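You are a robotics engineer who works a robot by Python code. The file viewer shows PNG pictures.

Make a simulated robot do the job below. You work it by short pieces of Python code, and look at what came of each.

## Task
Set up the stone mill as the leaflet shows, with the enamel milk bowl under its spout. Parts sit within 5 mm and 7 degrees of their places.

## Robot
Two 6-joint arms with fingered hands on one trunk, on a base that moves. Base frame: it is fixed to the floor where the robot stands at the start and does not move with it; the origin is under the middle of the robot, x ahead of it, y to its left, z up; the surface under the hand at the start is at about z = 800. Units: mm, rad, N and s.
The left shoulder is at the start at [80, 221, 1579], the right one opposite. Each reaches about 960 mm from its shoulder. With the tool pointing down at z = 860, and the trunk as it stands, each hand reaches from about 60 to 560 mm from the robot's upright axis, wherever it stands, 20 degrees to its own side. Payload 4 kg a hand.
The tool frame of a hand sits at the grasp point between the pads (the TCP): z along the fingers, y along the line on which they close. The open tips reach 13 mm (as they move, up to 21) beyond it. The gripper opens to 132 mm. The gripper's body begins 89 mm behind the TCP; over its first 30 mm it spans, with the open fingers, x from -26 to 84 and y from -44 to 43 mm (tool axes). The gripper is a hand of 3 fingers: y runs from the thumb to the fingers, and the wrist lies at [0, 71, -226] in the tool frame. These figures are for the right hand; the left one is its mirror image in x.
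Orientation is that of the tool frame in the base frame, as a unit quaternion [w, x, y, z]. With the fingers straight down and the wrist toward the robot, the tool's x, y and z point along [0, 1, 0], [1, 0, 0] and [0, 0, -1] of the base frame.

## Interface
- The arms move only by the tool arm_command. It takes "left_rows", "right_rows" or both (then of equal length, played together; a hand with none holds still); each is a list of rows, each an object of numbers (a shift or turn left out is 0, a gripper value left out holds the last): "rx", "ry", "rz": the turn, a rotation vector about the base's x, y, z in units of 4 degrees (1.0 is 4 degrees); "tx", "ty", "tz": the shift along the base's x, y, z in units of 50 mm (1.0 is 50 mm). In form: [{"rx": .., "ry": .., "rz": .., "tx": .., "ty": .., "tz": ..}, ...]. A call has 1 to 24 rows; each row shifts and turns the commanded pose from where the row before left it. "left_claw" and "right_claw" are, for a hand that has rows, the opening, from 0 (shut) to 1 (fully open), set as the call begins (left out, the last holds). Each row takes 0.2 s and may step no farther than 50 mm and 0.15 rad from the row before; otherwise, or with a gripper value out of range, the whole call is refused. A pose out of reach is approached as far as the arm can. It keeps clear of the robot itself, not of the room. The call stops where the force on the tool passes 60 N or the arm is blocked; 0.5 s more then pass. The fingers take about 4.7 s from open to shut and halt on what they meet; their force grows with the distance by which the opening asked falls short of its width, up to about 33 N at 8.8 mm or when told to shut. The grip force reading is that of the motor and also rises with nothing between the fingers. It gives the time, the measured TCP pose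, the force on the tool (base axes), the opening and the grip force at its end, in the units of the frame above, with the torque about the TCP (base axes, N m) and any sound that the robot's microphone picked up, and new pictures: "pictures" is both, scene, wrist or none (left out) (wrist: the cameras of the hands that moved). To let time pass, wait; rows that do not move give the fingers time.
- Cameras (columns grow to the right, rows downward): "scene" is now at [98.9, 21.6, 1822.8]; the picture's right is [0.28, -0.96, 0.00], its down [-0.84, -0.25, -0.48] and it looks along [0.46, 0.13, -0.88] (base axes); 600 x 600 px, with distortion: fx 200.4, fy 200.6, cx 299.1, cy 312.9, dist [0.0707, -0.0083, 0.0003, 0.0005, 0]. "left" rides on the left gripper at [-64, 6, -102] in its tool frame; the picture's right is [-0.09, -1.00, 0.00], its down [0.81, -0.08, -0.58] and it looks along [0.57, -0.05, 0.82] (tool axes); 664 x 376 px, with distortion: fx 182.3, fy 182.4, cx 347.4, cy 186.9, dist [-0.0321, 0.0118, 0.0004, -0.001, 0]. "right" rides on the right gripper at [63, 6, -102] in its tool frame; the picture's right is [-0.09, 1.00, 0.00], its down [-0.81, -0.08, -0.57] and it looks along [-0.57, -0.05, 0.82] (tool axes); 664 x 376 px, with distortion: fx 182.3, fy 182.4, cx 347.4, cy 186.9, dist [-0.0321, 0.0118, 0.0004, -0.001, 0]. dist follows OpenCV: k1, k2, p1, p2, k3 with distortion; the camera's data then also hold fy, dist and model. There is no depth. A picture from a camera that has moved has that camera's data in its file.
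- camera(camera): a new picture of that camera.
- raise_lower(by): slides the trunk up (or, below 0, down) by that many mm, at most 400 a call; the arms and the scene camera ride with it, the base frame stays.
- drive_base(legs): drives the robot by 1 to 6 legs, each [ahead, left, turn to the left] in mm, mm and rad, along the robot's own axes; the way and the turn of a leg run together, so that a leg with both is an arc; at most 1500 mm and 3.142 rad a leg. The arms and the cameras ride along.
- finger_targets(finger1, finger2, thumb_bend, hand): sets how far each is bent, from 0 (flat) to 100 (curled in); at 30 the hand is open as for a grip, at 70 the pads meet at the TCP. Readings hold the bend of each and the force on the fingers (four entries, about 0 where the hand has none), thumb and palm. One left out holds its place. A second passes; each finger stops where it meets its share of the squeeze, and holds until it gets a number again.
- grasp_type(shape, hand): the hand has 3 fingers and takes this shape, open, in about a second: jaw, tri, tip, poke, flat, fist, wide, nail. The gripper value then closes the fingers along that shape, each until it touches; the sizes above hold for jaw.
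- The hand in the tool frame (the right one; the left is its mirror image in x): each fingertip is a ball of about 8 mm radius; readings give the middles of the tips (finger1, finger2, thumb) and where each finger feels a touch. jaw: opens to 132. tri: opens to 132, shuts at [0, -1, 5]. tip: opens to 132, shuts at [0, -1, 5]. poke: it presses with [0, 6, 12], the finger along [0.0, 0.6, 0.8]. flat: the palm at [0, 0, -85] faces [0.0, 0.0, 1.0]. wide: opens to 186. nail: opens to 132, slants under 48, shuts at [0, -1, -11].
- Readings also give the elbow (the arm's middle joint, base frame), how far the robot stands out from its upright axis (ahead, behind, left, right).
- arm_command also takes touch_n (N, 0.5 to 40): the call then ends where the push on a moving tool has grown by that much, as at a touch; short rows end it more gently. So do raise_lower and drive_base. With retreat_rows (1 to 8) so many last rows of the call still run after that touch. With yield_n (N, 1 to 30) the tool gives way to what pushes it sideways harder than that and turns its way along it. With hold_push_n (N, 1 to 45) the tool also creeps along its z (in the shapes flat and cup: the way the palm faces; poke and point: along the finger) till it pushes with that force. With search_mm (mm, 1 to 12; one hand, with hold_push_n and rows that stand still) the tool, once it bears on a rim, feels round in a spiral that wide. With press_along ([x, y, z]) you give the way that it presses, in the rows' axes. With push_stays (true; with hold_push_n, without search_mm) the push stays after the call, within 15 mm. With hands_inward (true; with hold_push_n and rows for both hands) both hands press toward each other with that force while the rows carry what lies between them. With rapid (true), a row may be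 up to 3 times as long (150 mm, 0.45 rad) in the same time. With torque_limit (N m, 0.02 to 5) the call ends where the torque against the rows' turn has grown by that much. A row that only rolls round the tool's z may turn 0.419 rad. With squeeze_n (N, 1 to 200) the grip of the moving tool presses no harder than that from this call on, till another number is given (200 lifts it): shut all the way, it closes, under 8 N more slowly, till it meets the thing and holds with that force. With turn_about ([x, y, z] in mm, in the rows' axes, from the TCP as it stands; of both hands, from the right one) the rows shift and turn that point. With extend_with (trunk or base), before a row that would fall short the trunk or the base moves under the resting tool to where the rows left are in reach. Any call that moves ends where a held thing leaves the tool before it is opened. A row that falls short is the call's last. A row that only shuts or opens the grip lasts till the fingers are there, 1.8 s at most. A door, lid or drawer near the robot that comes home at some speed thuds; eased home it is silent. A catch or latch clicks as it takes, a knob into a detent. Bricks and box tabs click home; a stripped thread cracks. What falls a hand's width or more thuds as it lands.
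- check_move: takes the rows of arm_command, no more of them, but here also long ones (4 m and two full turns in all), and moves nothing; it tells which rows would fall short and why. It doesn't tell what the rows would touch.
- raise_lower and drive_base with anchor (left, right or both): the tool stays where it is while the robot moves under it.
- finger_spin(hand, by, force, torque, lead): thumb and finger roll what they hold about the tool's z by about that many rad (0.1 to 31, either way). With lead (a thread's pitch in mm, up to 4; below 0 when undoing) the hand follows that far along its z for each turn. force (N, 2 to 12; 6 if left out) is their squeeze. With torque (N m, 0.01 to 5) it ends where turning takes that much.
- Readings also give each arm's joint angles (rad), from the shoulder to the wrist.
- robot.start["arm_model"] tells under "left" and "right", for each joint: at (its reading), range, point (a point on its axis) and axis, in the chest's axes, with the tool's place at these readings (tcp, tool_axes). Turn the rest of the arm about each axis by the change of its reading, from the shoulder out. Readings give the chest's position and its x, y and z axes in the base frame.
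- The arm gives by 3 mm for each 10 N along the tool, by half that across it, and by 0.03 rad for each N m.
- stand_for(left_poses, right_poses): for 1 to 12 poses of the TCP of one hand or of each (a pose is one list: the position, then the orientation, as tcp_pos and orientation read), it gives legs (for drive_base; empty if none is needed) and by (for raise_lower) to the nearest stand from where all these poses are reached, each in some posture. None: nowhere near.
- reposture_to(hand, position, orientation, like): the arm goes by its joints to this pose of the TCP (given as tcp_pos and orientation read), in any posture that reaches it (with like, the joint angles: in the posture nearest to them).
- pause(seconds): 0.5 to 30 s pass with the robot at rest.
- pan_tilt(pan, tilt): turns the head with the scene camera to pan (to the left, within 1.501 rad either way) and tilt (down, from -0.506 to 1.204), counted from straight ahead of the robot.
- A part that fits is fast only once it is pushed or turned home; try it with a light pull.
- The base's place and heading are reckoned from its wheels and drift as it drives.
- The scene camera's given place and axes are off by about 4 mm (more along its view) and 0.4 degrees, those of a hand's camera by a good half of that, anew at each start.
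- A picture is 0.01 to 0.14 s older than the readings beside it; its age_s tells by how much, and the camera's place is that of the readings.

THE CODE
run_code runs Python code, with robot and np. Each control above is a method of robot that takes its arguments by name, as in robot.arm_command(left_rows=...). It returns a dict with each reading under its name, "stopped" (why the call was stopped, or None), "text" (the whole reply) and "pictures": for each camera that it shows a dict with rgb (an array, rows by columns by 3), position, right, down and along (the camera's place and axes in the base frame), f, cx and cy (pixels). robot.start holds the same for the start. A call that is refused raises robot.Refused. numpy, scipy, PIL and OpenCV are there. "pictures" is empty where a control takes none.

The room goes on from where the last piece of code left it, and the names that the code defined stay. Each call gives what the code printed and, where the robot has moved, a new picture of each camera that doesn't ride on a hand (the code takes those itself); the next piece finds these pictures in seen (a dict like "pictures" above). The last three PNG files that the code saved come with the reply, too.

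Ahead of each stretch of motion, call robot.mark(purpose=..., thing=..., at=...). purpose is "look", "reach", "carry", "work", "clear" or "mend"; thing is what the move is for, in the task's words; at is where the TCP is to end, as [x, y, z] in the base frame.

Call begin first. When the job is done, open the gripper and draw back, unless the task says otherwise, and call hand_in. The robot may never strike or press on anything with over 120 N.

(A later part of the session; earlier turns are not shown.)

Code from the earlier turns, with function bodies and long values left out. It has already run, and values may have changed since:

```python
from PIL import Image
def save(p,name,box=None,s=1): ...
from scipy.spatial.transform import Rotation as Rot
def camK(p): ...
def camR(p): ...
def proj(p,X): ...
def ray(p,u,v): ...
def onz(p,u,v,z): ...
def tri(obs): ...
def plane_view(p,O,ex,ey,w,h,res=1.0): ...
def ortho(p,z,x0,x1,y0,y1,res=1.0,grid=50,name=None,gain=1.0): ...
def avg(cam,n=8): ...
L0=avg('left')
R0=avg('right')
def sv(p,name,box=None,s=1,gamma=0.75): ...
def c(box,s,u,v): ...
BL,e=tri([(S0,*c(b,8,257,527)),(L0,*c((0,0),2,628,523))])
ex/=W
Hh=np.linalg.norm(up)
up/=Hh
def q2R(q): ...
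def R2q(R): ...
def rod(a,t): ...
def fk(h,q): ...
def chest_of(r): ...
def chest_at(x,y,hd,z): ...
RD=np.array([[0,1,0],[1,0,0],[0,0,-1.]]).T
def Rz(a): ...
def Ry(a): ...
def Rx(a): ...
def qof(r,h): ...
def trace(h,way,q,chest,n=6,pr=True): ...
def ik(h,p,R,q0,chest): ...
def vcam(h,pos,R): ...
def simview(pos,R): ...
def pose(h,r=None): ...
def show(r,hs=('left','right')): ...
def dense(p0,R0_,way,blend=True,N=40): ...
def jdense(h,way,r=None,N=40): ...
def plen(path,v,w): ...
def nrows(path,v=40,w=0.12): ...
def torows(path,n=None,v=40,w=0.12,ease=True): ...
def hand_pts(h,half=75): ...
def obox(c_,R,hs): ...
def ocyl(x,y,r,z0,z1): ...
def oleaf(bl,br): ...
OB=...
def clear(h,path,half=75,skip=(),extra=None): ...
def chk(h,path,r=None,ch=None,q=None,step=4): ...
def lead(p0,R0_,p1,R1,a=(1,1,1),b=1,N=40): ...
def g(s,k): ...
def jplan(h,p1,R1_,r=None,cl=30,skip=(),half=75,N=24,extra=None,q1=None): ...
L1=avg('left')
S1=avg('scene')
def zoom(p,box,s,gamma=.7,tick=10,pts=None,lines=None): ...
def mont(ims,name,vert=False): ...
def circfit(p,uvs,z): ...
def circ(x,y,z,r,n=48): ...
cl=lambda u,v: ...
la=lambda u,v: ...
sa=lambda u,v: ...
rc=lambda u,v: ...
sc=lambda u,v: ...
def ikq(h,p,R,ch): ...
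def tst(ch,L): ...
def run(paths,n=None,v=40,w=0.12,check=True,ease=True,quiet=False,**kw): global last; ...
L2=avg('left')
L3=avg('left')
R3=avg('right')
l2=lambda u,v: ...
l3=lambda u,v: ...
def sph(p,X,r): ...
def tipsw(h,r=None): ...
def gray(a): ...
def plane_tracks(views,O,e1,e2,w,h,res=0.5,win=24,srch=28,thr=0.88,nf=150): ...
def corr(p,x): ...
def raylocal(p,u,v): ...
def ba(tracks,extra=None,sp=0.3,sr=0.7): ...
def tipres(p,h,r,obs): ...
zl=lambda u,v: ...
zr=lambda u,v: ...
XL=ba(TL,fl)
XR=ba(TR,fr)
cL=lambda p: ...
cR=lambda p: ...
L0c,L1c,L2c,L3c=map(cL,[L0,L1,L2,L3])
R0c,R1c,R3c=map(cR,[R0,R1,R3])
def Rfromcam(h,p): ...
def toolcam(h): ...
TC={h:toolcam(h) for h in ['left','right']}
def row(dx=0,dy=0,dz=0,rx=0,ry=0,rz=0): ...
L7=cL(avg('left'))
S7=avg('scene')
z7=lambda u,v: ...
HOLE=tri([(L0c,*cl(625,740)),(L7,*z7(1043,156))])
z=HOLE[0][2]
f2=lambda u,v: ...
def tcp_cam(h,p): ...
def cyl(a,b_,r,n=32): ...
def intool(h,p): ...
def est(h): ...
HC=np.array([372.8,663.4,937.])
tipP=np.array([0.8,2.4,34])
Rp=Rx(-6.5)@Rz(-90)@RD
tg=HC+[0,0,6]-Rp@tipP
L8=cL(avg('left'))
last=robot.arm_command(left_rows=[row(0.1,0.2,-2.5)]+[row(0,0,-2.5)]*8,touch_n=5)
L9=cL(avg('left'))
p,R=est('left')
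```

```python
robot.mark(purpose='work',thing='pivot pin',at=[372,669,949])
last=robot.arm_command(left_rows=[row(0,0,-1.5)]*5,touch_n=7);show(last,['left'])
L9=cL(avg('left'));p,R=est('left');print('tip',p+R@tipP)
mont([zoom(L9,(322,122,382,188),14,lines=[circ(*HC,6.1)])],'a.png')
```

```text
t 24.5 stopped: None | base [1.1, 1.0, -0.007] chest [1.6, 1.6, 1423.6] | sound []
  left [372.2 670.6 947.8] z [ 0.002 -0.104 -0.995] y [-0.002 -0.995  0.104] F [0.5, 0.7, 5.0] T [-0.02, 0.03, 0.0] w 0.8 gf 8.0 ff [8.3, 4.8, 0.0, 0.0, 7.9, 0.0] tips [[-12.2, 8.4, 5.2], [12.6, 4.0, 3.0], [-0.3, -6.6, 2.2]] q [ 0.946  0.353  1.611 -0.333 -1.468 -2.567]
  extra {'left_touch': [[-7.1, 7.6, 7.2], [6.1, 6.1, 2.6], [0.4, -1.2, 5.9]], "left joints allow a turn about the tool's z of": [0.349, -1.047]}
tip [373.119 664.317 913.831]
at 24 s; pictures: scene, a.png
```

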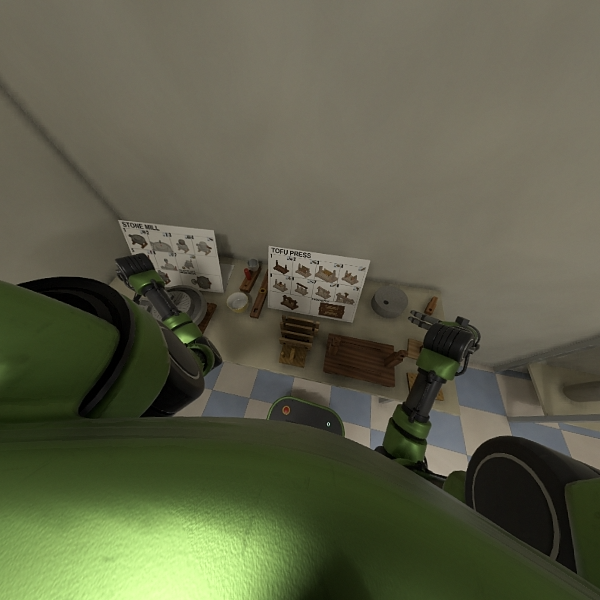

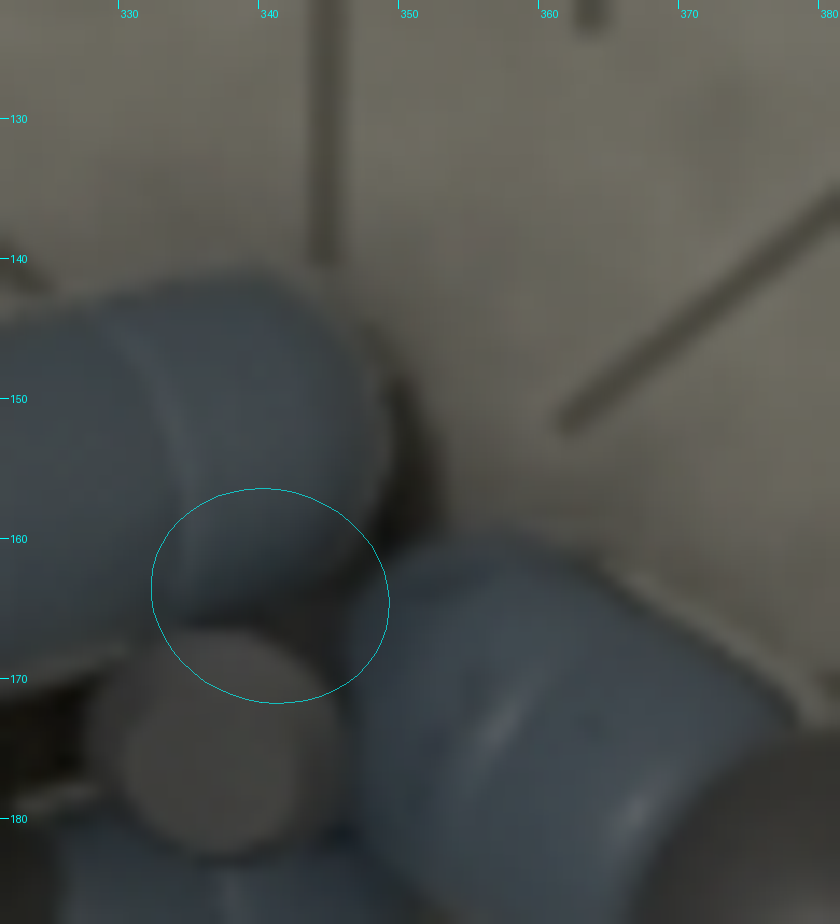

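```python
robot.mark(purpose='clear',thing='pivot pin',at=[372,670,990])
last=robot.arm_command(left_rows=[row(0,0,1.5),row(0,0,1),row(),row(),row()],left_claw=0.25);show(last,['left'])
L10=cL(avg('left'))
if last['left_grip_width']>20 and max(last['left_finger forces'])<0.6:
    last=robot.arm_command(left_rows=[row(0,0,8),row(0,0,16),row(0,0,16)]);show(last,['left'])
L11=cL(avg('left'))
mont([zoom(L10,(315,122,375,192),11,lines=[circ(*HC,6.1)]),zoom(L11,(315,122,375,192),11,lines=[circ(*HC,6.1)])],'a.png')
```

```text
t 26.0 stopped: None | base [1.1, 1.0, -0.007] chest [1.3, -0.5, 1424.9] | sound []
  left [373.1 668.9 952. ] z [ 0.002 -0.1   -0.995] y [-0.    -0.995  0.1  ] F [-0.2, -2.0, 6.8] T [0.16, 0.01, 0.0] w 36.3 gf 0.1 ff [0.0, 0.0, 0.1, 0.0, 7.2, 0.0] tips [[-11.5, 25.4, 5.5], [12.0, 25.1, 5.5], [0.1, -27.5, 4.1]] q [ 0.944  0.353  1.62  -0.337 -1.471 -2.567]
  extra {'left_mean force': [0.03, -2.3, 5.76], 'left_touch': [None, None, [-1.4, -31.1, 13.5]], 'right_mean force': [0.04, -0.1, 0.17], "left joints allow a turn about the tool's z of": [0.349, -1.047]}
at 26 s; pictures: scene, a.png
```

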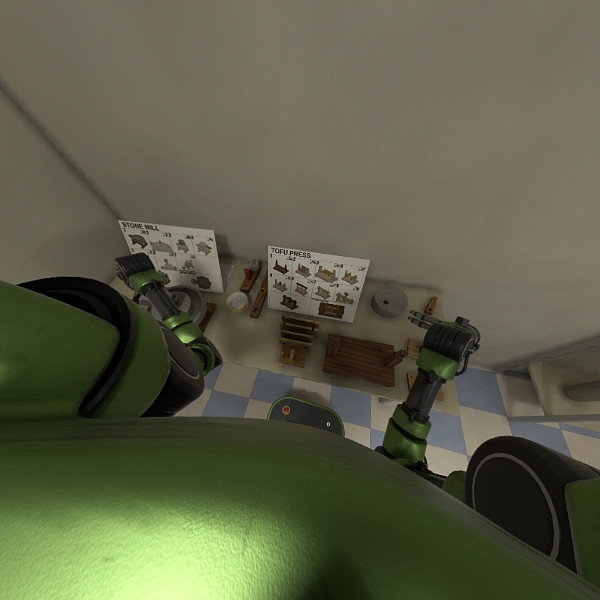

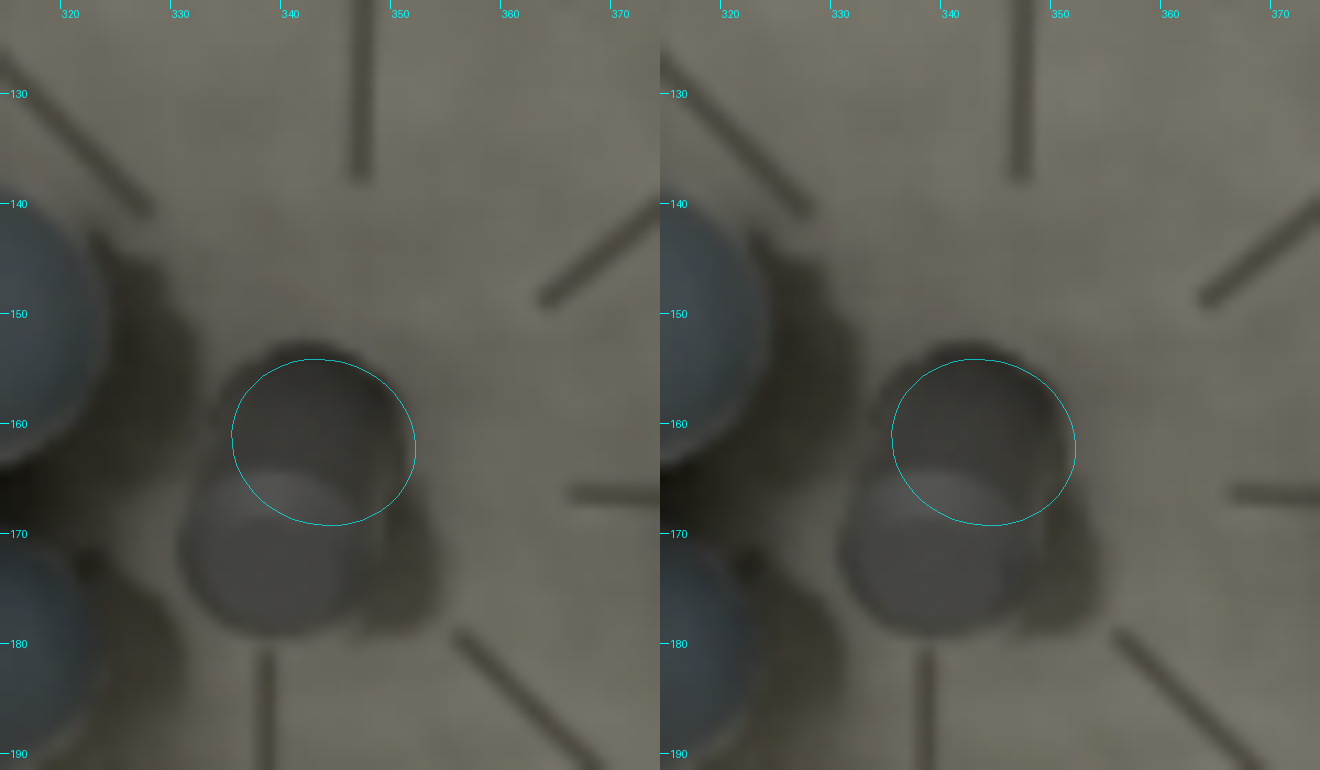

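```python
def enh(a,lo=1,hi=99):
    a=a.astype(float);l,h=np.percentile(a,[lo,hi]);return Image.fromarray(np.clip((a-l)/(h-l)*255,0,255).astype(np.uint8))
O=BL+up*Hh
i1=enh(plane_view(L0,O+ex*215-up*50,ex,-up,70,65,0.1))
i2=enh(plane_view(L1,O+ex*110-up*62,ex,-up,70,65,0.1))
mont([i1,i2],'a.png')
z10=lambda u,v:c((315,122),11,u,v)
b0=onz(L10,*z10(305,427),936);print(b0)
for z in [948,950,952,954,956]: print(z,onz(L10,*z10(272,572),z))
i3=enh(plane_view(L3,O+ex*230-up*215,ex,-up,140,90,0.1));i3.save('b.png')
i4=enh(plane_view(L2,O+ex*200-up*30,ex,-up,210,100,0.15));i4.save('c.png')
```

```text
[372.207 662.006 936.   ]
948 [376.35  661.734 948.   ]
950 [375.131 661.928 950.   ]
952 [373.912 662.123 952.   ]
954 [372.693 662.317 954.   ]
956 [371.474 662.512 956.   ]
at 26 s; pictures: a.png, b.png, c.png
```

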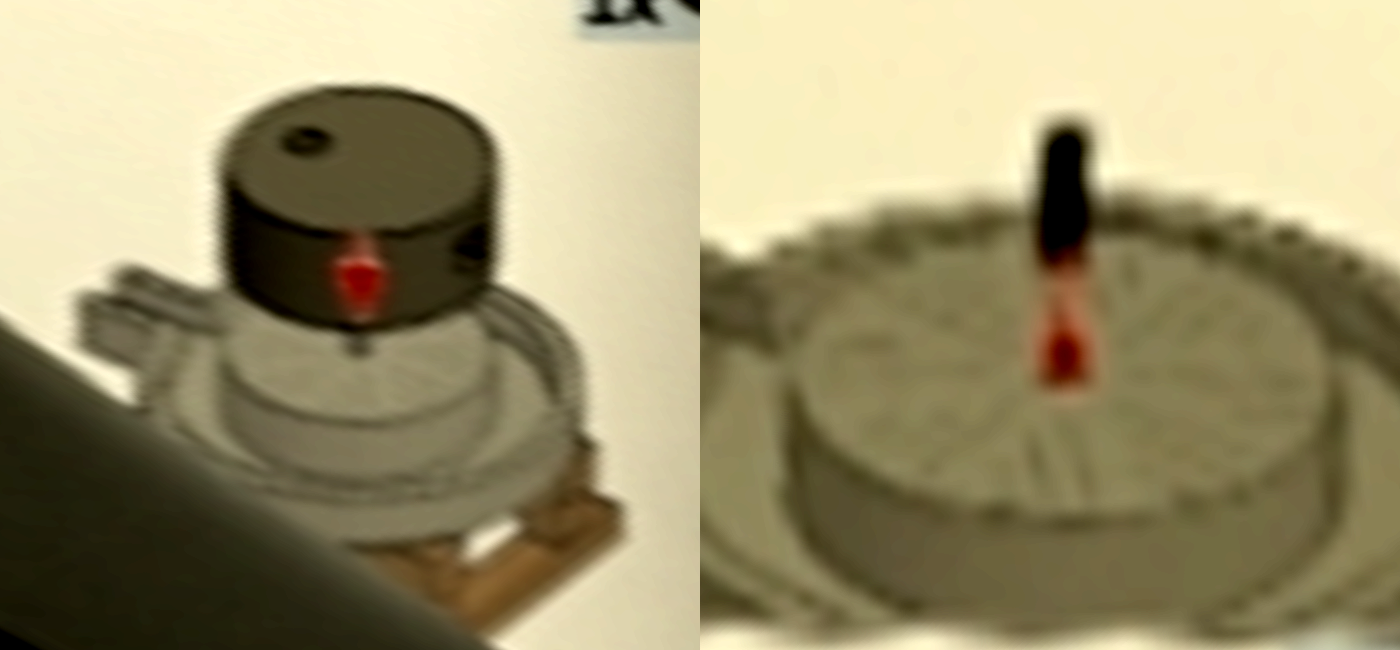

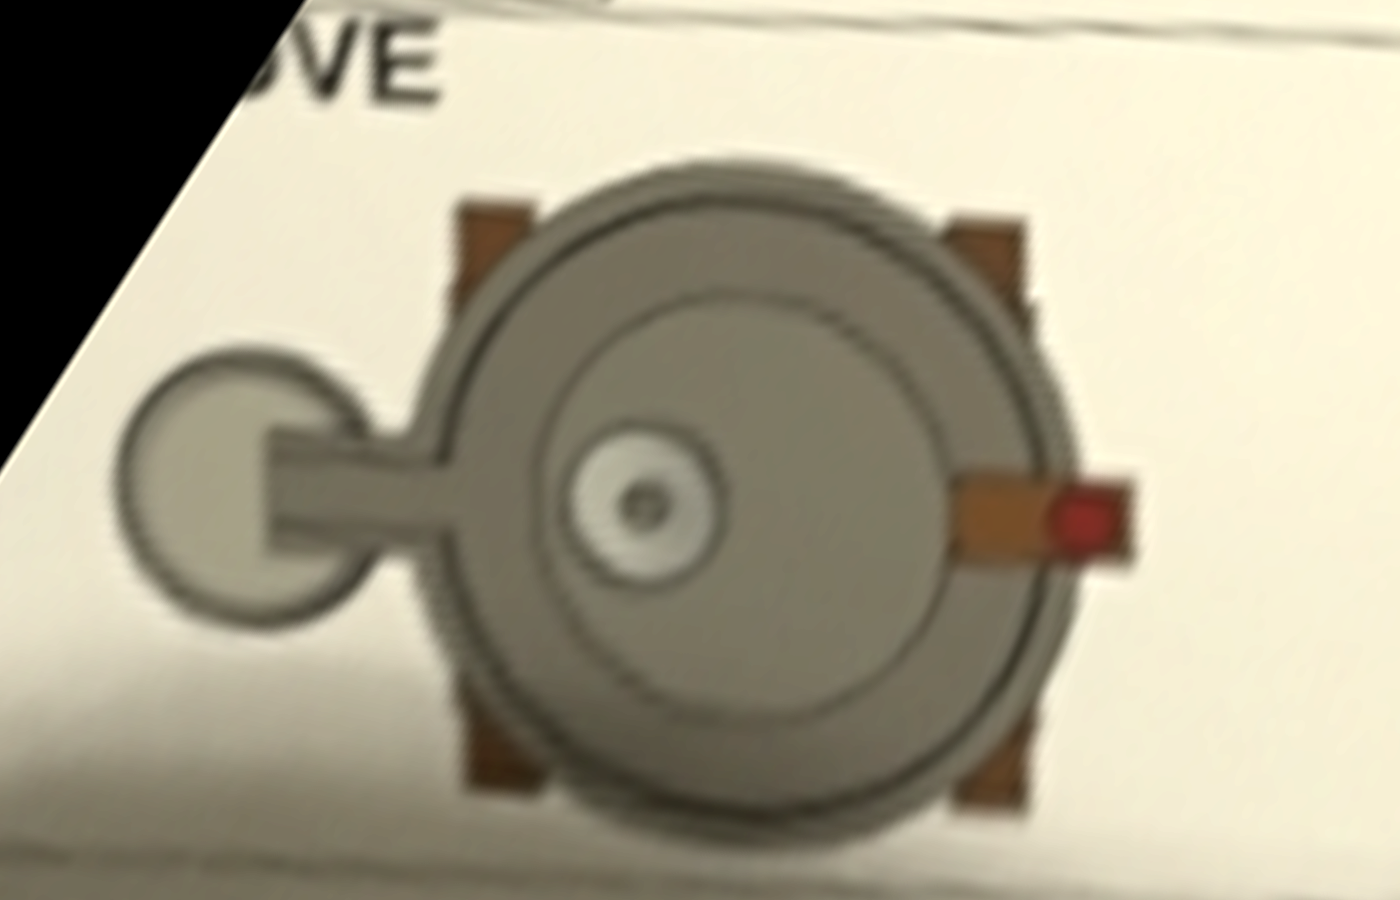

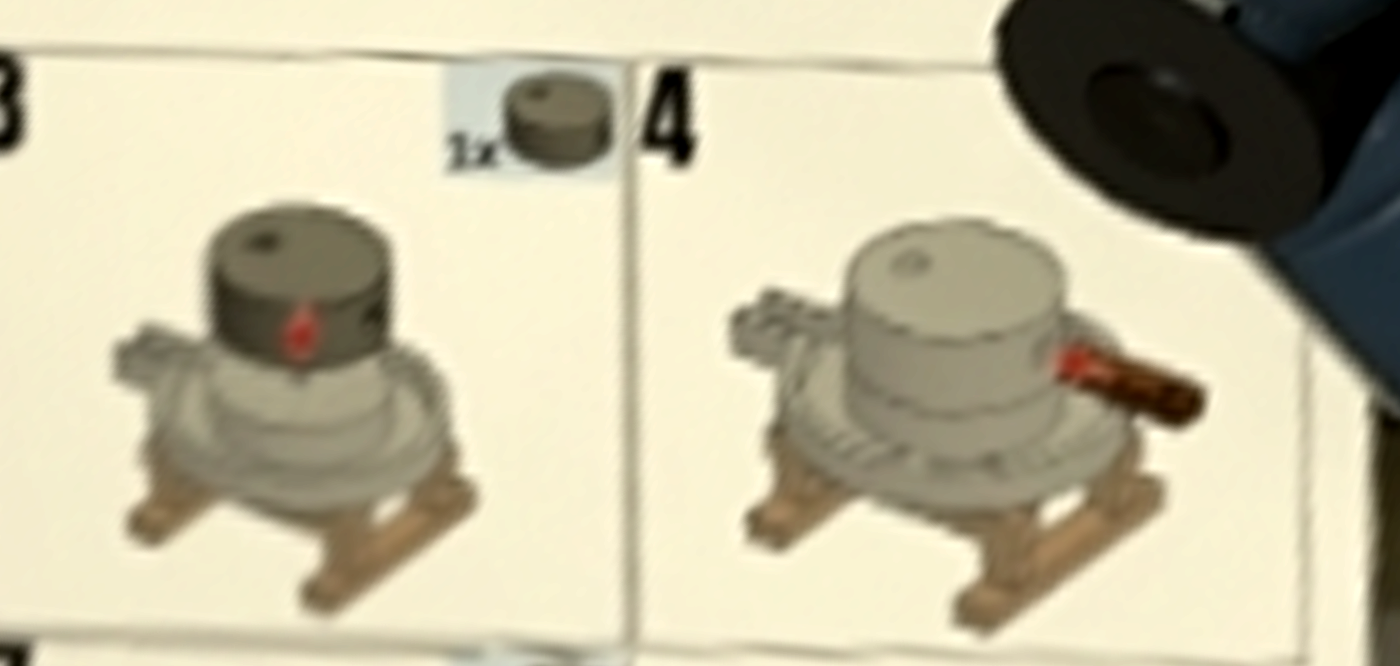

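```python
mont([zoom(S7,(250,270,480,440),6)],'a.png')
mont([zoom(R3,(275,30,445,130),8)],'b.png')
mont([zoom(R0,(230,200,450,310),6)],'c.png')
```

```text
at 26 s; pictures: a.png, b.png, c.png
```

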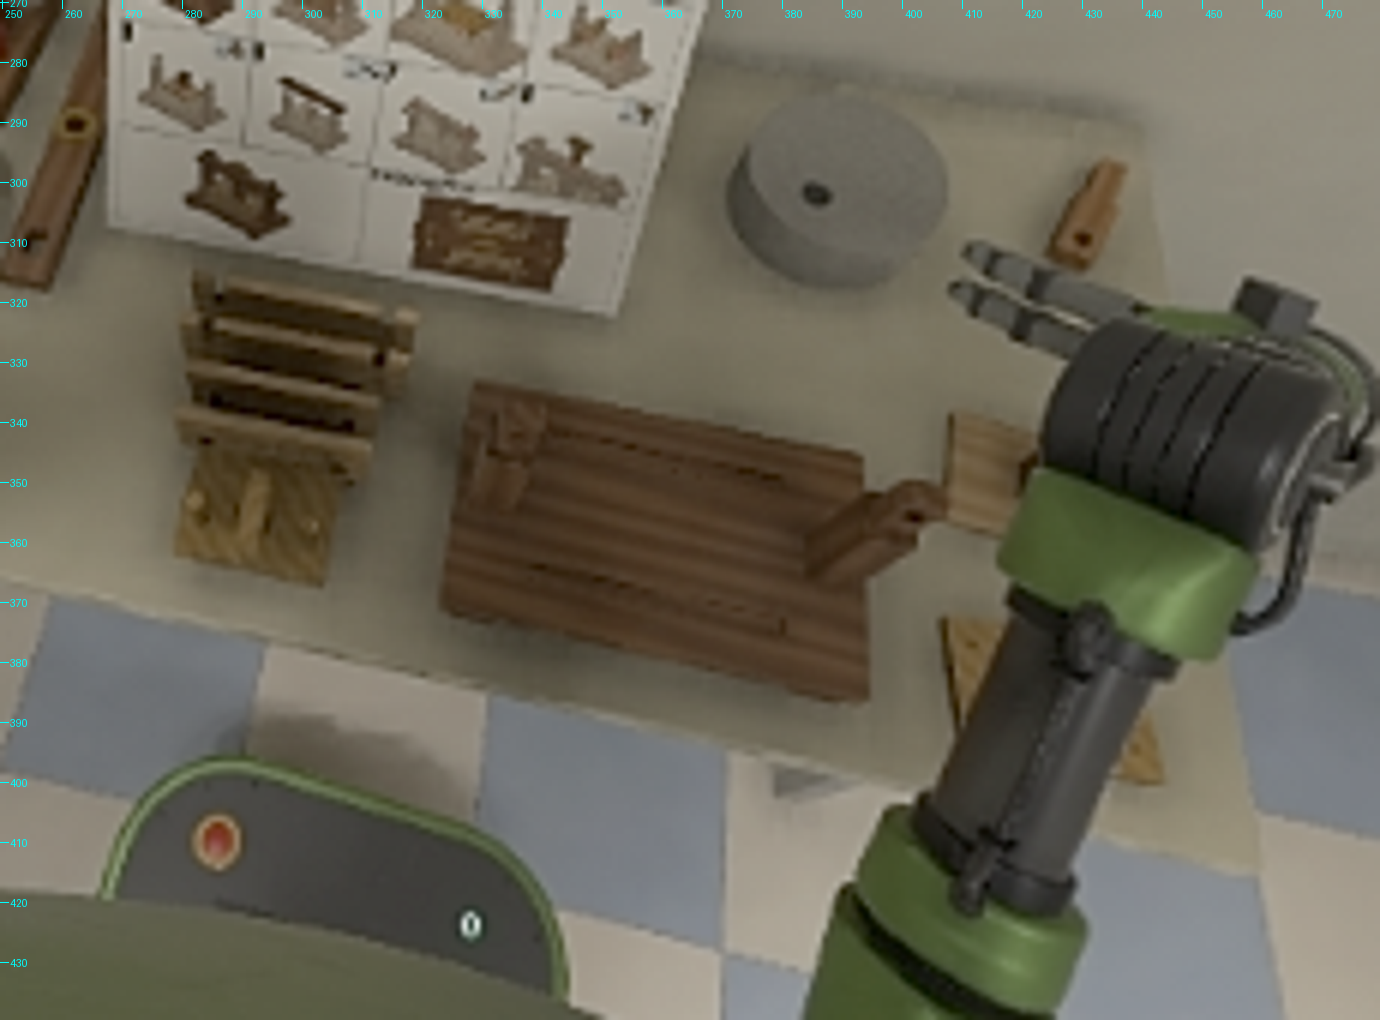

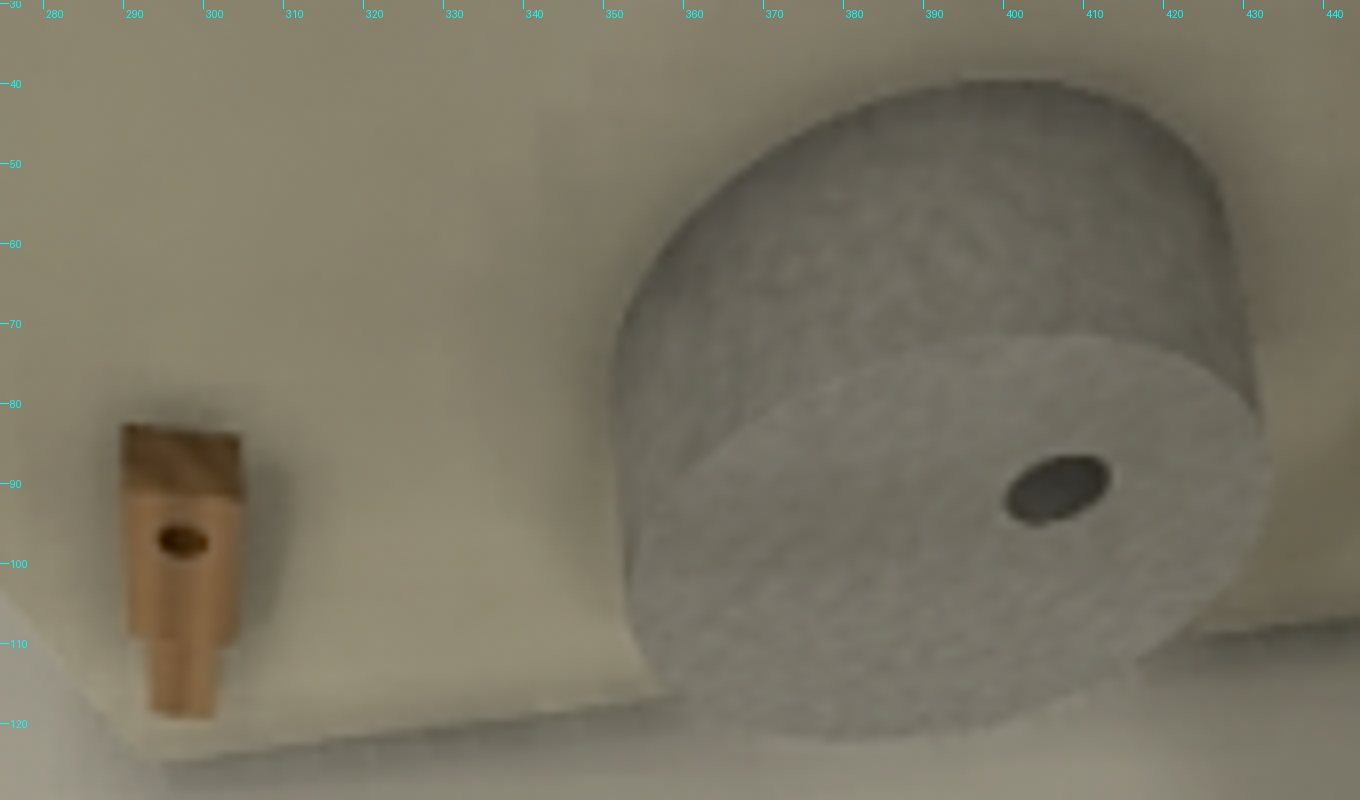

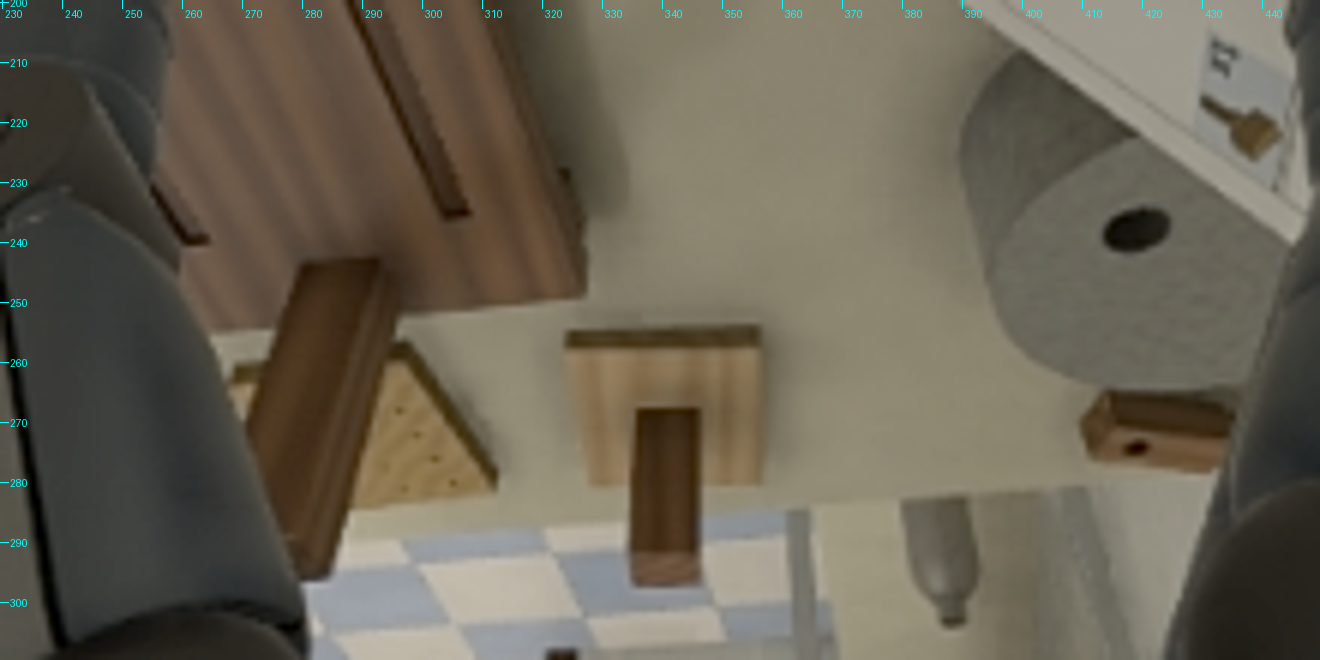

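```python
s7=lambda u,v:c((250,270),6,u,v);r3=lambda u,v:c((275,30),8,u,v);r0=lambda u,v:c((230,200),6,u,v)
print('leg foot',onz(S7,*s7(775,797),0),'table corner',onz(S7,*s7(1258,873),800),onz(S7,*s7(0,580),800),onz(S7,*s7(1143,130),800))
B=tri([(S7,*s7(217,842)),(S1,287.8,411.6)]);print('button',B)
for z in [250,300,350]: print(z,[np.round(onz(S7,*s7(*x),z)[:2]) for x in [(100,895),(130,810),(230,756),(470,828),(545,895),(570,1000)]])
FH=tri([(R1c,*rc(972,173)),(R3c,*r3(1057,489)),(R0c,*r0(1137,229))]);print('feed',FH)
zs=FH[0][2]
print('stone',circfit(R1c,[rc(*x) for x in [(1168,150),(1150,280),(1060,410),(940,505),(810,535),(690,505),(600,400),(680,75),(1130,45)]],zs))
print('stone',circfit(R3c,[r3(*x) for x in [(1272,460),(1220,595),(1050,705),(870,742),(680,700),(720,440),(900,355),(1060,333),(1200,360)]],zs))
for z in [798,800,803]: print('bottom',circfit(R3c,[r3(*x) for x in [(625,320),(700,205),(850,110),(1000,78),(1130,100),(1205,160)]],z))
AH=tri([(R1c,*rc(176,301)),(R3c,*r3(183,540)),(R0c,*r0(1135,447))]);print('arm hole',AH)
z=AH[0][2]
print([np.round(onz(R1c,*rc(*x),z),1) for x in [(122,228),(233,248),(128,430),(229,440),(148,540),(208,545)]])
print([np.round(onz(R3c,*r3(*x),z),1) for x in [(122,488),(245,499),(131,637),(237,643),(152,714),(214,718)]])
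print('post2',tri([(S7,*s7(920,495)),(R0c,*r0(295,560))]))
print('plunger',onz(R0c,*r0(668,408),812), tri([(R0c,*r0(666,570)),(S1,410.5,357)]))
```

```text
leg foot [ 414.491 -508.706    0.   ] table corner [ 308.366 -537.171  800.   ] [247.    284.834 800.   ] [ 879.287 -498.935  800.   ]
button (array([138.619,  92.546, 679.97 ]), [array([ 0.2, -0.3]), array([-0.1,  0.2])])
250 [array([ 77., 225.]), array([158., 223.]), array([237., 137.]), array([ 243., -127.]), array([ 206., -213.]), array([ 125., -252.])]
300 [array([ 78., 218.]), array([156., 216.]), array([232., 133.]), array([ 238., -122.]), array([ 202., -205.]), array([ 124., -242.])]
350 [array([ 78., 211.]), array([154., 209.]), array([227., 129.]), array([ 233., -117.]), array([ 198., -197.]), array([ 123., -233.])]
feed (array([ 687.188, -223.76 ,  858.797]), [array([0.1, 0.3]), array([-0.1, -0.1]), array([-0.1, -0. ])])
stone (array([ 715.691, -246.331,   75.128]), np.float64(2.1483991983717345))
stone (array([ 716.914, -245.136,   75.77 ]), np.float64(0.8778552915731836))
bottom (array([ 717.826, -244.162,   75.404]), np.float64(0.24272290769032168))
bottom (array([ 715.517, -244.762,   74.863]), np.float64(0.24098098194021134))
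bottom (array([ 712.053, -245.662,   74.051]), np.float64(0.23836809296804518))
arm hole (array([ 728.624, -434.322,  818.998]), [array([ 0.2, -0.1]), array([-0.2, -0. ]), array([0.1, 0.1])])
[array([ 707.6, -442.5,  819. ]), array([ 716.1, -414.7,  819. ]), array([ 766.5, -462.6,  819. ]), array([ 773.8, -433. ,  819. ]), array([ 807.4, -470.8,  819. ]), array([ 812.1, -451.7,  819. ])]
[array([ 707.8, -442.4,  819. ]), array([ 716.1, -413.8,  819. ]), array([ 767.3, -461.8,  819. ]), array([ 775.1, -433. ,  819. ]), array([ 807.3, -469.6,  819. ]), array([ 812.8, -451.4,  819. ])]
post2 (array([ 421.817, -271.309,  938.056]), [array([-2.8,  2. ]), array([4.3, 5.2])])
plunger [ 512.689 -389.49   812.   ] (array([ 514.359, -400.865,  879.456]), [array([0.8, 0.7]), array([-0.3,  0.4])])
at 26 s; pictures: none, as the robot has not moved
```

```python
def onx(p,u,v,x):
    d=ray(p,u,v);return p['position']+d*(x-p['position'][0])/d[0]
T=TC['left']
for nm,pip,dip,tp in [('132',(387,367),(428,293),(973,448)),('43',(437,355),(541,295),(950,437)),('0',(512,347),(609,296),(878,414))]:
    print(nm,'PIP',onx(T,*f2(*pip),-23),'DIP',onx(T,*f2(*dip),-21.5),'thumb PIP',onx(T,*f2(*tp),-12))
OB['post2']=ocyl(410,-262,28,800,980);OB['plunger']=ocyl(514,-398,22,800,900);OB['stone']=ocyl(716,-245,75,800,860)
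for bx,by,hd in [(90,-330,0),(110,-300,0),(110,-380,0),(110,-450,0),(110,-380,.07),(110,-450,.07)]:
  for z in [1480,1424,1390]:
    print('B',bx,by,hd,z,tst(chest_at(bx,by,hd,z),[('stone','left',[716,-245,838],-80),('stoneup','left',[716,-245,920],-80),('st_back','left',[620,-245,870],-80),('arm','right',[738,-436,816],73.5),('armup','right',[738,-436,900],73.5)]))
```

```text
132 PIP [-23.     54.462 -54.76 ] DIP [-21.5    67.23  -22.539] thumb PIP [-12.    -55.443 -52.885]
43 PIP [-23.     48.845 -50.188] DIP [-21.5    41.677 -18.479] thumb PIP [-12.    -52.123 -50.028]
0 PIP [-23.     37.478 -45.707] DIP [-21.5    25.209 -15.653] thumb PIP [-12.    -38.712 -44.121]
B 90 -330 0 1480 stone:X5 stoneup:0.16 st_back:0.09 arm:X30 armup:0.23
B 90 -330 0 1424 stone:0.24 stoneup:0.02 st_back:X13 arm:X5 armup:0.08
B 90 -330 0 1390 stone:0.13 stoneup:X17 st_back:X34 arm:0.24 armup:X2
B 110 -300 0 1480 stone:0.00 stoneup:0.10 st_back:0.04 arm:X12 armup:0.18
B 110 -300 0 1424 stone:0.18 stoneup:X10 st_back:X26 arm:0.28 armup:0.03
B 110 -300 0 1390 stone:0.08 stoneup:X31 st_back:X47 arm:0.17 armup:X13
B 110 -380 0 1480 stone:0.37 stoneup:0.13 st_back:0.10 arm:X29 armup:0.22
B 110 -380 0 1424 stone:0.19 stoneup:0.00 st_back:X8 arm:X4 armup:0.02
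B 110 -380 0 1390 stone:0.11 stoneup:X20 st_back:X28 arm:0.19 armup:X16
B 110 -450 0 1480 stone:0.40 stoneup:0.18 st_back:0.17 arm:X49 armup:X13
B 110 -450 0 1424 stone:0.24 stoneup:0.06 st_back:0.05 arm:X24 armup:0.10
B 110 -450 0 1390 stone:0.16 stoneup:X3 st_back:X6 arm:X11 armup:X4
B 110 -380 0.07 1480 stone:0.23 stoneup:0.16 st_back:0.11 arm:X18 armup:0.14
B 110 -380 0.07 1424 stone:0.23 stoneup:0.02 st_back:X5 arm:0.25 armup:X5
B 110 -380 0.07 1390 stone:0.14 stoneup:X13 st_back:X25 arm:0.12 armup:X27
B 110 -450 0.07 1480 stone:0.40 stoneup:0.20 st_back:0.18 arm:X38 armup:X1
B 110 -450 0.07 1424 stone:0.27 stoneup:0.08 st_back:0.06 arm:X13 armup:0.02
B 110 -450 0.07 1390 stone:0.18 stoneup:0.01 st_back:X4 arm:0.06 armup:X17
at 26 s; pictures: none, as the robot has not moved
```

```python
print('feed r',circfit(R1c,[rc(*x) for x in [(927,185),(1020,160),(990,122),(955,224)]],859),circfit(R3c,[r3(*x) for x in [(1003,498),(1111,478),(1075,454),(1040,525)]],859))
for bx,by,hd in [(110,-300,0),(110,-380,0),(115,-340,.07),(115,-400,.07),(115,-460,.07),(110,-420,.15)]:
  for z in [1460,1424,1390]:
    print('B',bx,by,hd,z,tst(chest_at(bx,by,hd,z),[('stone','left',[736,-260,850],-36.4),('stoneup','left',[736,-260,890],-36.4),('stoneup2','left',[736,-260,920],-36.4),('arm','right',[739,-436,814],73.5),('armup','right',[739,-436,880],73.5)]))
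```

```text
feed r (array([ 686.978, -223.665,   11.369]), np.float64(0.31014728239600586)) (array([ 687.882, -223.664,   11.557]), np.float64(0.1170447142175206))
B 110 -300 0 1460 stone:X23 stoneup:X7 stoneup2:X1 arm:X4 armup:0.19
B 110 -300 0 1424 stone:X9 stoneup:X4 stoneup2:X16 arm:0.29 armup:0.08
B 110 -300 0 1390 stone:X1 stoneup:X18 stoneup2:X36 arm:0.17 armup:0.00
B 110 -380 0 1460 stone:X8 stoneup:0.01 stoneup2:X16 arm:X21 armup:0.22
B 110 -380 0 1424 stone:0.03 stoneup:X19 stoneup2:X32 arm:X5 armup:0.09
B 110 -380 0 1390 stone:X16 stoneup:X34 stoneup2:X49 arm:0.20 armup:X3
B 115 -340 0.07 1460 stone:X22 stoneup:X6 stoneup2:X1 arm:0.12 armup:0.12
B 115 -340 0.07 1424 stone:X8 stoneup:X4 stoneup2:X16 arm:0.22 armup:0.03
B 115 -340 0.07 1390 stone:X1 stoneup:X18 stoneup2:X34 arm:0.11 armup:X16
B 115 -400 0.07 1460 stone:X12 stoneup:0.06 stoneup2:X10 arm:X12 armup:0.14
B 115 -400 0.07 1424 stone:0.09 stoneup:X13 stoneup2:X27 arm:0.16 armup:0.03
B 115 -400 0.07 1390 stone:X10 stoneup:X28 stoneup2:X42 arm:0.13 armup:X16
B 115 -460 0.07 1460 stone:X6 stoneup:0.03 stoneup2:X14 arm:X30 armup:X2
B 115 -460 0.07 1424 stone:0.05 stoneup:X17 stoneup2:X32 arm:X15 armup:0.08
B 115 -460 0.07 1390 stone:X14 stoneup:X34 stoneup2:X45 arm:X1 armup:X6
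B 110 -420 0.15 1460 stone:X26 stoneup:X10 stoneup2:0.05 arm:X8 armup:0.11
B 110 -420 0.15 1424 stone:X12 stoneup:0.03 stoneup2:X11 arm:0.23 armup:X1
B 110 -420 0.15 1390 stone:0.05 stoneup:X13 stoneup2:X25 arm:0.10 armup:X23
at 26 s; pictures: none, as the robot has not moved
```

```python
for nm,pts in [('outerL',[(0,120),(200,127)]),('stripeL',[(0,210),(250,183)]),('stripeR',[(0,375),(320,265)]),('outerR',[(0,445),(320,303)])]:
    print(nm,[round(float(d[1]/-d[0]),4) for d in [ray(R0c,*f2(*x)) for x in pts]])
print(R0c['position'])
res=[]
for bx in [80,110,140]:
 for by in [-250,-320,-400,-480,-560]:
  for hd in [0,-.2,-.4]:
    best=max((m-e/50,z) for z in [1400,1440,1480,1520] for q,e,m in [ikq('left',[736,-260,850],Rz(-36.4)@RD,chest_at(bx,by,hd,z))])
    bestr=max((m-e/50,z) for z in [1300,1340,1380,1424,1460] for q,e,m in [ikq('right',[739,-436,814],Rz(73.5)@RD,chest_at(bx,by,hd,z))])
    print(bx,by,hd,'L %.2f %d'%best,'R %.2f %d'%bestr)
```

```text
outerL [0.0748, 0.0802]
stripeL [-0.0281, -0.02]
stripeR [-0.2149, -0.2134]
outerR [-0.2934, -0.2923]
[ 571.654   74.993 1092.371]
80 -250 0 L -0.66 1400 R 0.25 1380
80 -250 -0.2 L 0.01 1400 R 0.19 1300
80 -250 -0.4 L -0.03 1480 R -0.47 1300
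80 -320 0 L -0.31 1400 R 0.23 1380
80 -320 -0.2 L 0.08 1440 R -0.01 1300
80 -320 -0.4 L 0.06 1480 R -0.69 1300
80 -400 0 L -0.03 1400 R 0.10 1340
80 -400 -0.2 L 0.01 1440 R -0.40 1300
80 -400 -0.4 L 0.17 1520 R -1.07 1300
80 -480 0 L 0.06 1400 R -0.23 1300
80 -480 -0.2 L 0.11 1480 R -0.91 1300
80 -480 -0.4 L 0.24 1520 R -1.55 1300
80 -560 0 L 0.11 1400 R -0.86 1300
80 -560 -0.2 L 0.09 1440 R -1.52 1300
80 -560 -0.4 L 0.16 1480 R -2.14 1300
110 -250 0 L -0.26 1400 R 0.30 1424
110 -250 -0.2 L 0.05 1440 R 0.21 1380
110 -250 -0.4 L 0.01 1480 R -0.03 1300
110 -320 0 L -0.01 1400 R 0.27 1424
110 -320 -0.2 L 0.14 1480 R 0.19 1340
110 -320 -0.4 L 0.13 1520 R -0.26 1300
110 -400 0 L 0.10 1440 R 0.19 1380
110 -400 -0.2 L 0.06 1480 R 0.03 1300
110 -400 -0.4 L 0.11 1520 R -0.65 1300
110 -480 0 L 0.07 1440 R 0.02 1300
110 -480 -0.2 L 0.12 1520 R -0.52 1300
110 -480 -0.4 L 0.15 1520 R -1.15 1300
110 -560 0 L 0.12 1440 R -0.49 1300
110 -560 -0.2 L 0.15 1480 R -1.15 1300
110 -560 -0.4 L 0.23 1520 R -1.76 1300
140 -250 0 L -0.07 1400 R 0.33 1460
140 -250 -0.2 L 0.10 1480 R 0.26 1424
140 -250 -0.4 L 0.09 1520 R 0.25 1340
140 -320 0 L 0.01 1440 R 0.32 1460
140 -320 -0.2 L 0.13 1520 R 0.20 1380
140 -320 -0.4 L 0.03 1520 R 0.15 1300
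140 -400 0 L 0.13 1480 R 0.23 1424
140 -400 -0.2 L 0.13 1520 R 0.13 1340
140 -400 -0.4 L 0.04 1520 R -0.24 1300
140 -480 0 L 0.11 1480 R 0.02 1340
140 -480 -0.2 L 0.15 1520 R -0.13 1300
140 -480 -0.4 L 0.09 1520 R -0.76 1300
140 -560 0 L 0.17 1480 R -0.14 1300
140 -560 -0.2 L 0.22 1520 R -0.78 1300
140 -560 -0.4 L 0.17 1520 R -1.38 1300
at 26 s; pictures: none, as the robot has not moved
```

```python
print('shelf',tri([(S1,480,375),(S7,497,371)]),tri([(R1c,*f2(152,222)),(R3c,*f2(134,303))]),onz(S1,520,420,0),onz(S1,508,370,400))
def cat(*P): 
    ps=list(P[0][0]);Rs=list(P[0][1])
    for p in P[1:]: ps+=list(p[0][1:]);Rs+=list(p[1][1:])
    return ps,Rs
p,R=pose('left')
a=dense(p,R,[(p+[0,0,25],R)],N=8)
pl=cat(a,lead(a[0][-1],R,[470,270,1090],Ry(-35)@Rz(-90)@RD,(1.3,1.4,.5),1.2))
E,Mg,Q=chk('left',pl);print(E.max(),Mg,clear('left',pl,half=58,skip=['millbase']))
robot.mark(purpose='clear',thing='pivot pin',at=[470,270,1090])
rows=[row(0,0,10),row(0,0,20)]+torows(lead(p+[0,0,30],R,[470,270,1090],Ry(-35)@Rz(-90)@RD,(1.3,1.4,.5),1.2))
assert robot.check_move(left_rows=rows)['text'].startswith('every')
last=robot.arm_command(left_rows=rows);show(last,['left'])
S8=avg('scene');mont([zoom(S8,(120,250,280,350),8)],'a.png')
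```

```text
shelf (array([  882.273, -1284.118,    76.178]), [array([0.1, 0.2]), array([-0.1, -0.2])]) (array([  938.723, -1316.109,   779.46 ]), [array([0.8, 0.2]), array([-0.9, -0.1])]) [  645.609 -1561.385     0.   ] [  825.978 -1211.774   400.   ]
0.0 [0.44 0.43 0.42 0.43 0.37 0.33 0.29 0.26 0.24 0.18 0.11 0.08 0.08] {}
t 29.6 stopped: None | base [1.1, 1.0, -0.007] chest [1.6, -0.4, 1424.8] | sound []
  left [ 468.   270.3 1087.5] z [ 0.569 -0.006 -0.823] y [-0.004 -1.     0.005] F [-0.7, -0.8, 0.8] T [0.02, -0.04, 0.02] w 32.4 gf 0.1 ff [0.0, 0.1, 0.0, 0.1, 0.0, 0.0] tips [[-11.5, 25.4, 5.5], [12.0, 25.1, 5.5], [-0.3, -26.0, 5.1]] q [-0.079 -0.101  2.499 -0.754 -1.777 -1.674]
  extra {"left joints allow a turn about the tool's z of": [1.222, -0.349]}
at 30 s; pictures: scene, a.png
```

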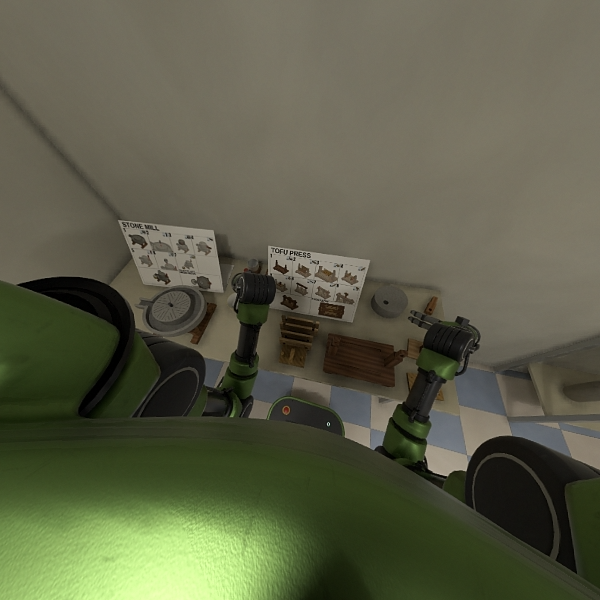

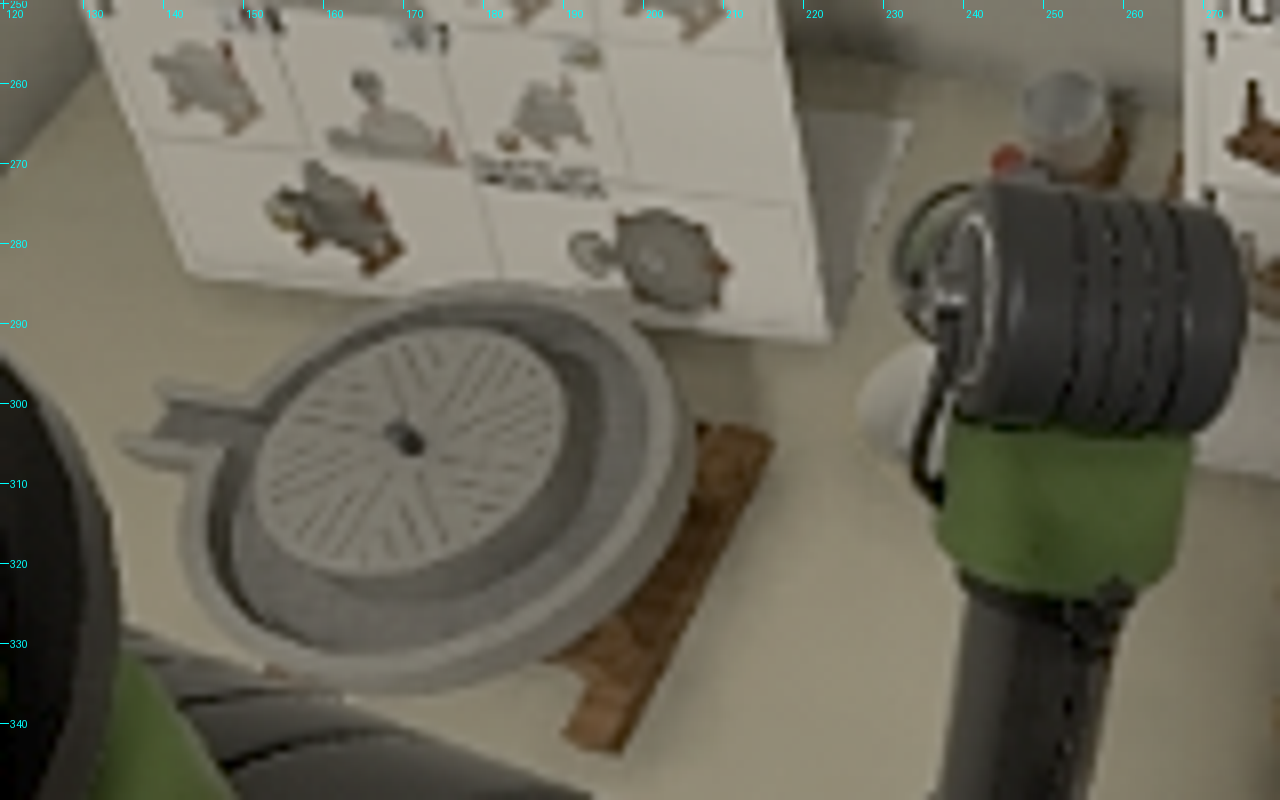

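```python
def leg_to(x,y,hd):
    x0,y0,h0=last['robot x, y, heading'];d=np.array([x-x0,y-y0,0]);t=hd-h0
    v=rod([0,0,1],-(h0+t/2))@d;k=1 if abs(t)<1e-6 else (t/2)/np.sin(t/2)
    return [float(v[0]*k),float(v[1]*k),float(t)]
robot.mark(purpose='reach',thing='handle arm of the stone mill',at=[739,-436,814])
last=robot.drive_base(legs=[leg_to(120,-395,-0.02)]);show(last)
L12=cL(avg('left'));R12=cR(avg('right'));S12=avg('scene')
sv(L12,'l.png',None,2);sv(R12,'r.png',None,2)
```

```text
t 36.6 stopped: stopped in leg 1: the robot was blocked (the scanner: something stands in the base's way); the commanded pose is now the measured one | base [113.1, -376.2, -0.011] chest [116.6, -375.6, 1422.7] | sound []
  left [ 585.3 -111.7 1086.4] z [ 0.574 -0.014 -0.819] y [-0.018 -1.     0.005] F [0.1, 0.7, 0.0] T [0.03, -0.01, -0.02] w 32.4 gf 0.0 ff [0.0, 0.1, 0.0, 0.1, 0.1, 0.0] tips [[-11.5, 25.4, 5.5], [12.0, 25.1, 5.5], [-0.3, -26.0, 5.1]] q [-0.077 -0.106  2.503 -0.752 -1.77  -1.669]
  right [ 626.7 -714.8 1046.8] z [ 0.704 -0.007 -0.71 ] y [ 0.006  1.    -0.004] F [0.3, 0.2, -0.1] T [-0.01, 0.0, -0.03] w 132.1 gf 0.1 ff [0.1, 0.0, 0.0, 0.0, 0.1, 0.0] tips [[12.2, 74.0, 4.3], [-12.9, 73.7, 5.0], [-0.6, -74.3, 3.9]] q [ 0.147 -0.169  2.332 -0.606 -1.346 -1.55 ]
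  extra {'stops so far': 1, 'stopped in leg 1': "the robot was blocked (the scanner: something stands in the base's way); the commanded pose is now the measured one"}
at 37 s; pictures: scene, l.png, r.png
```

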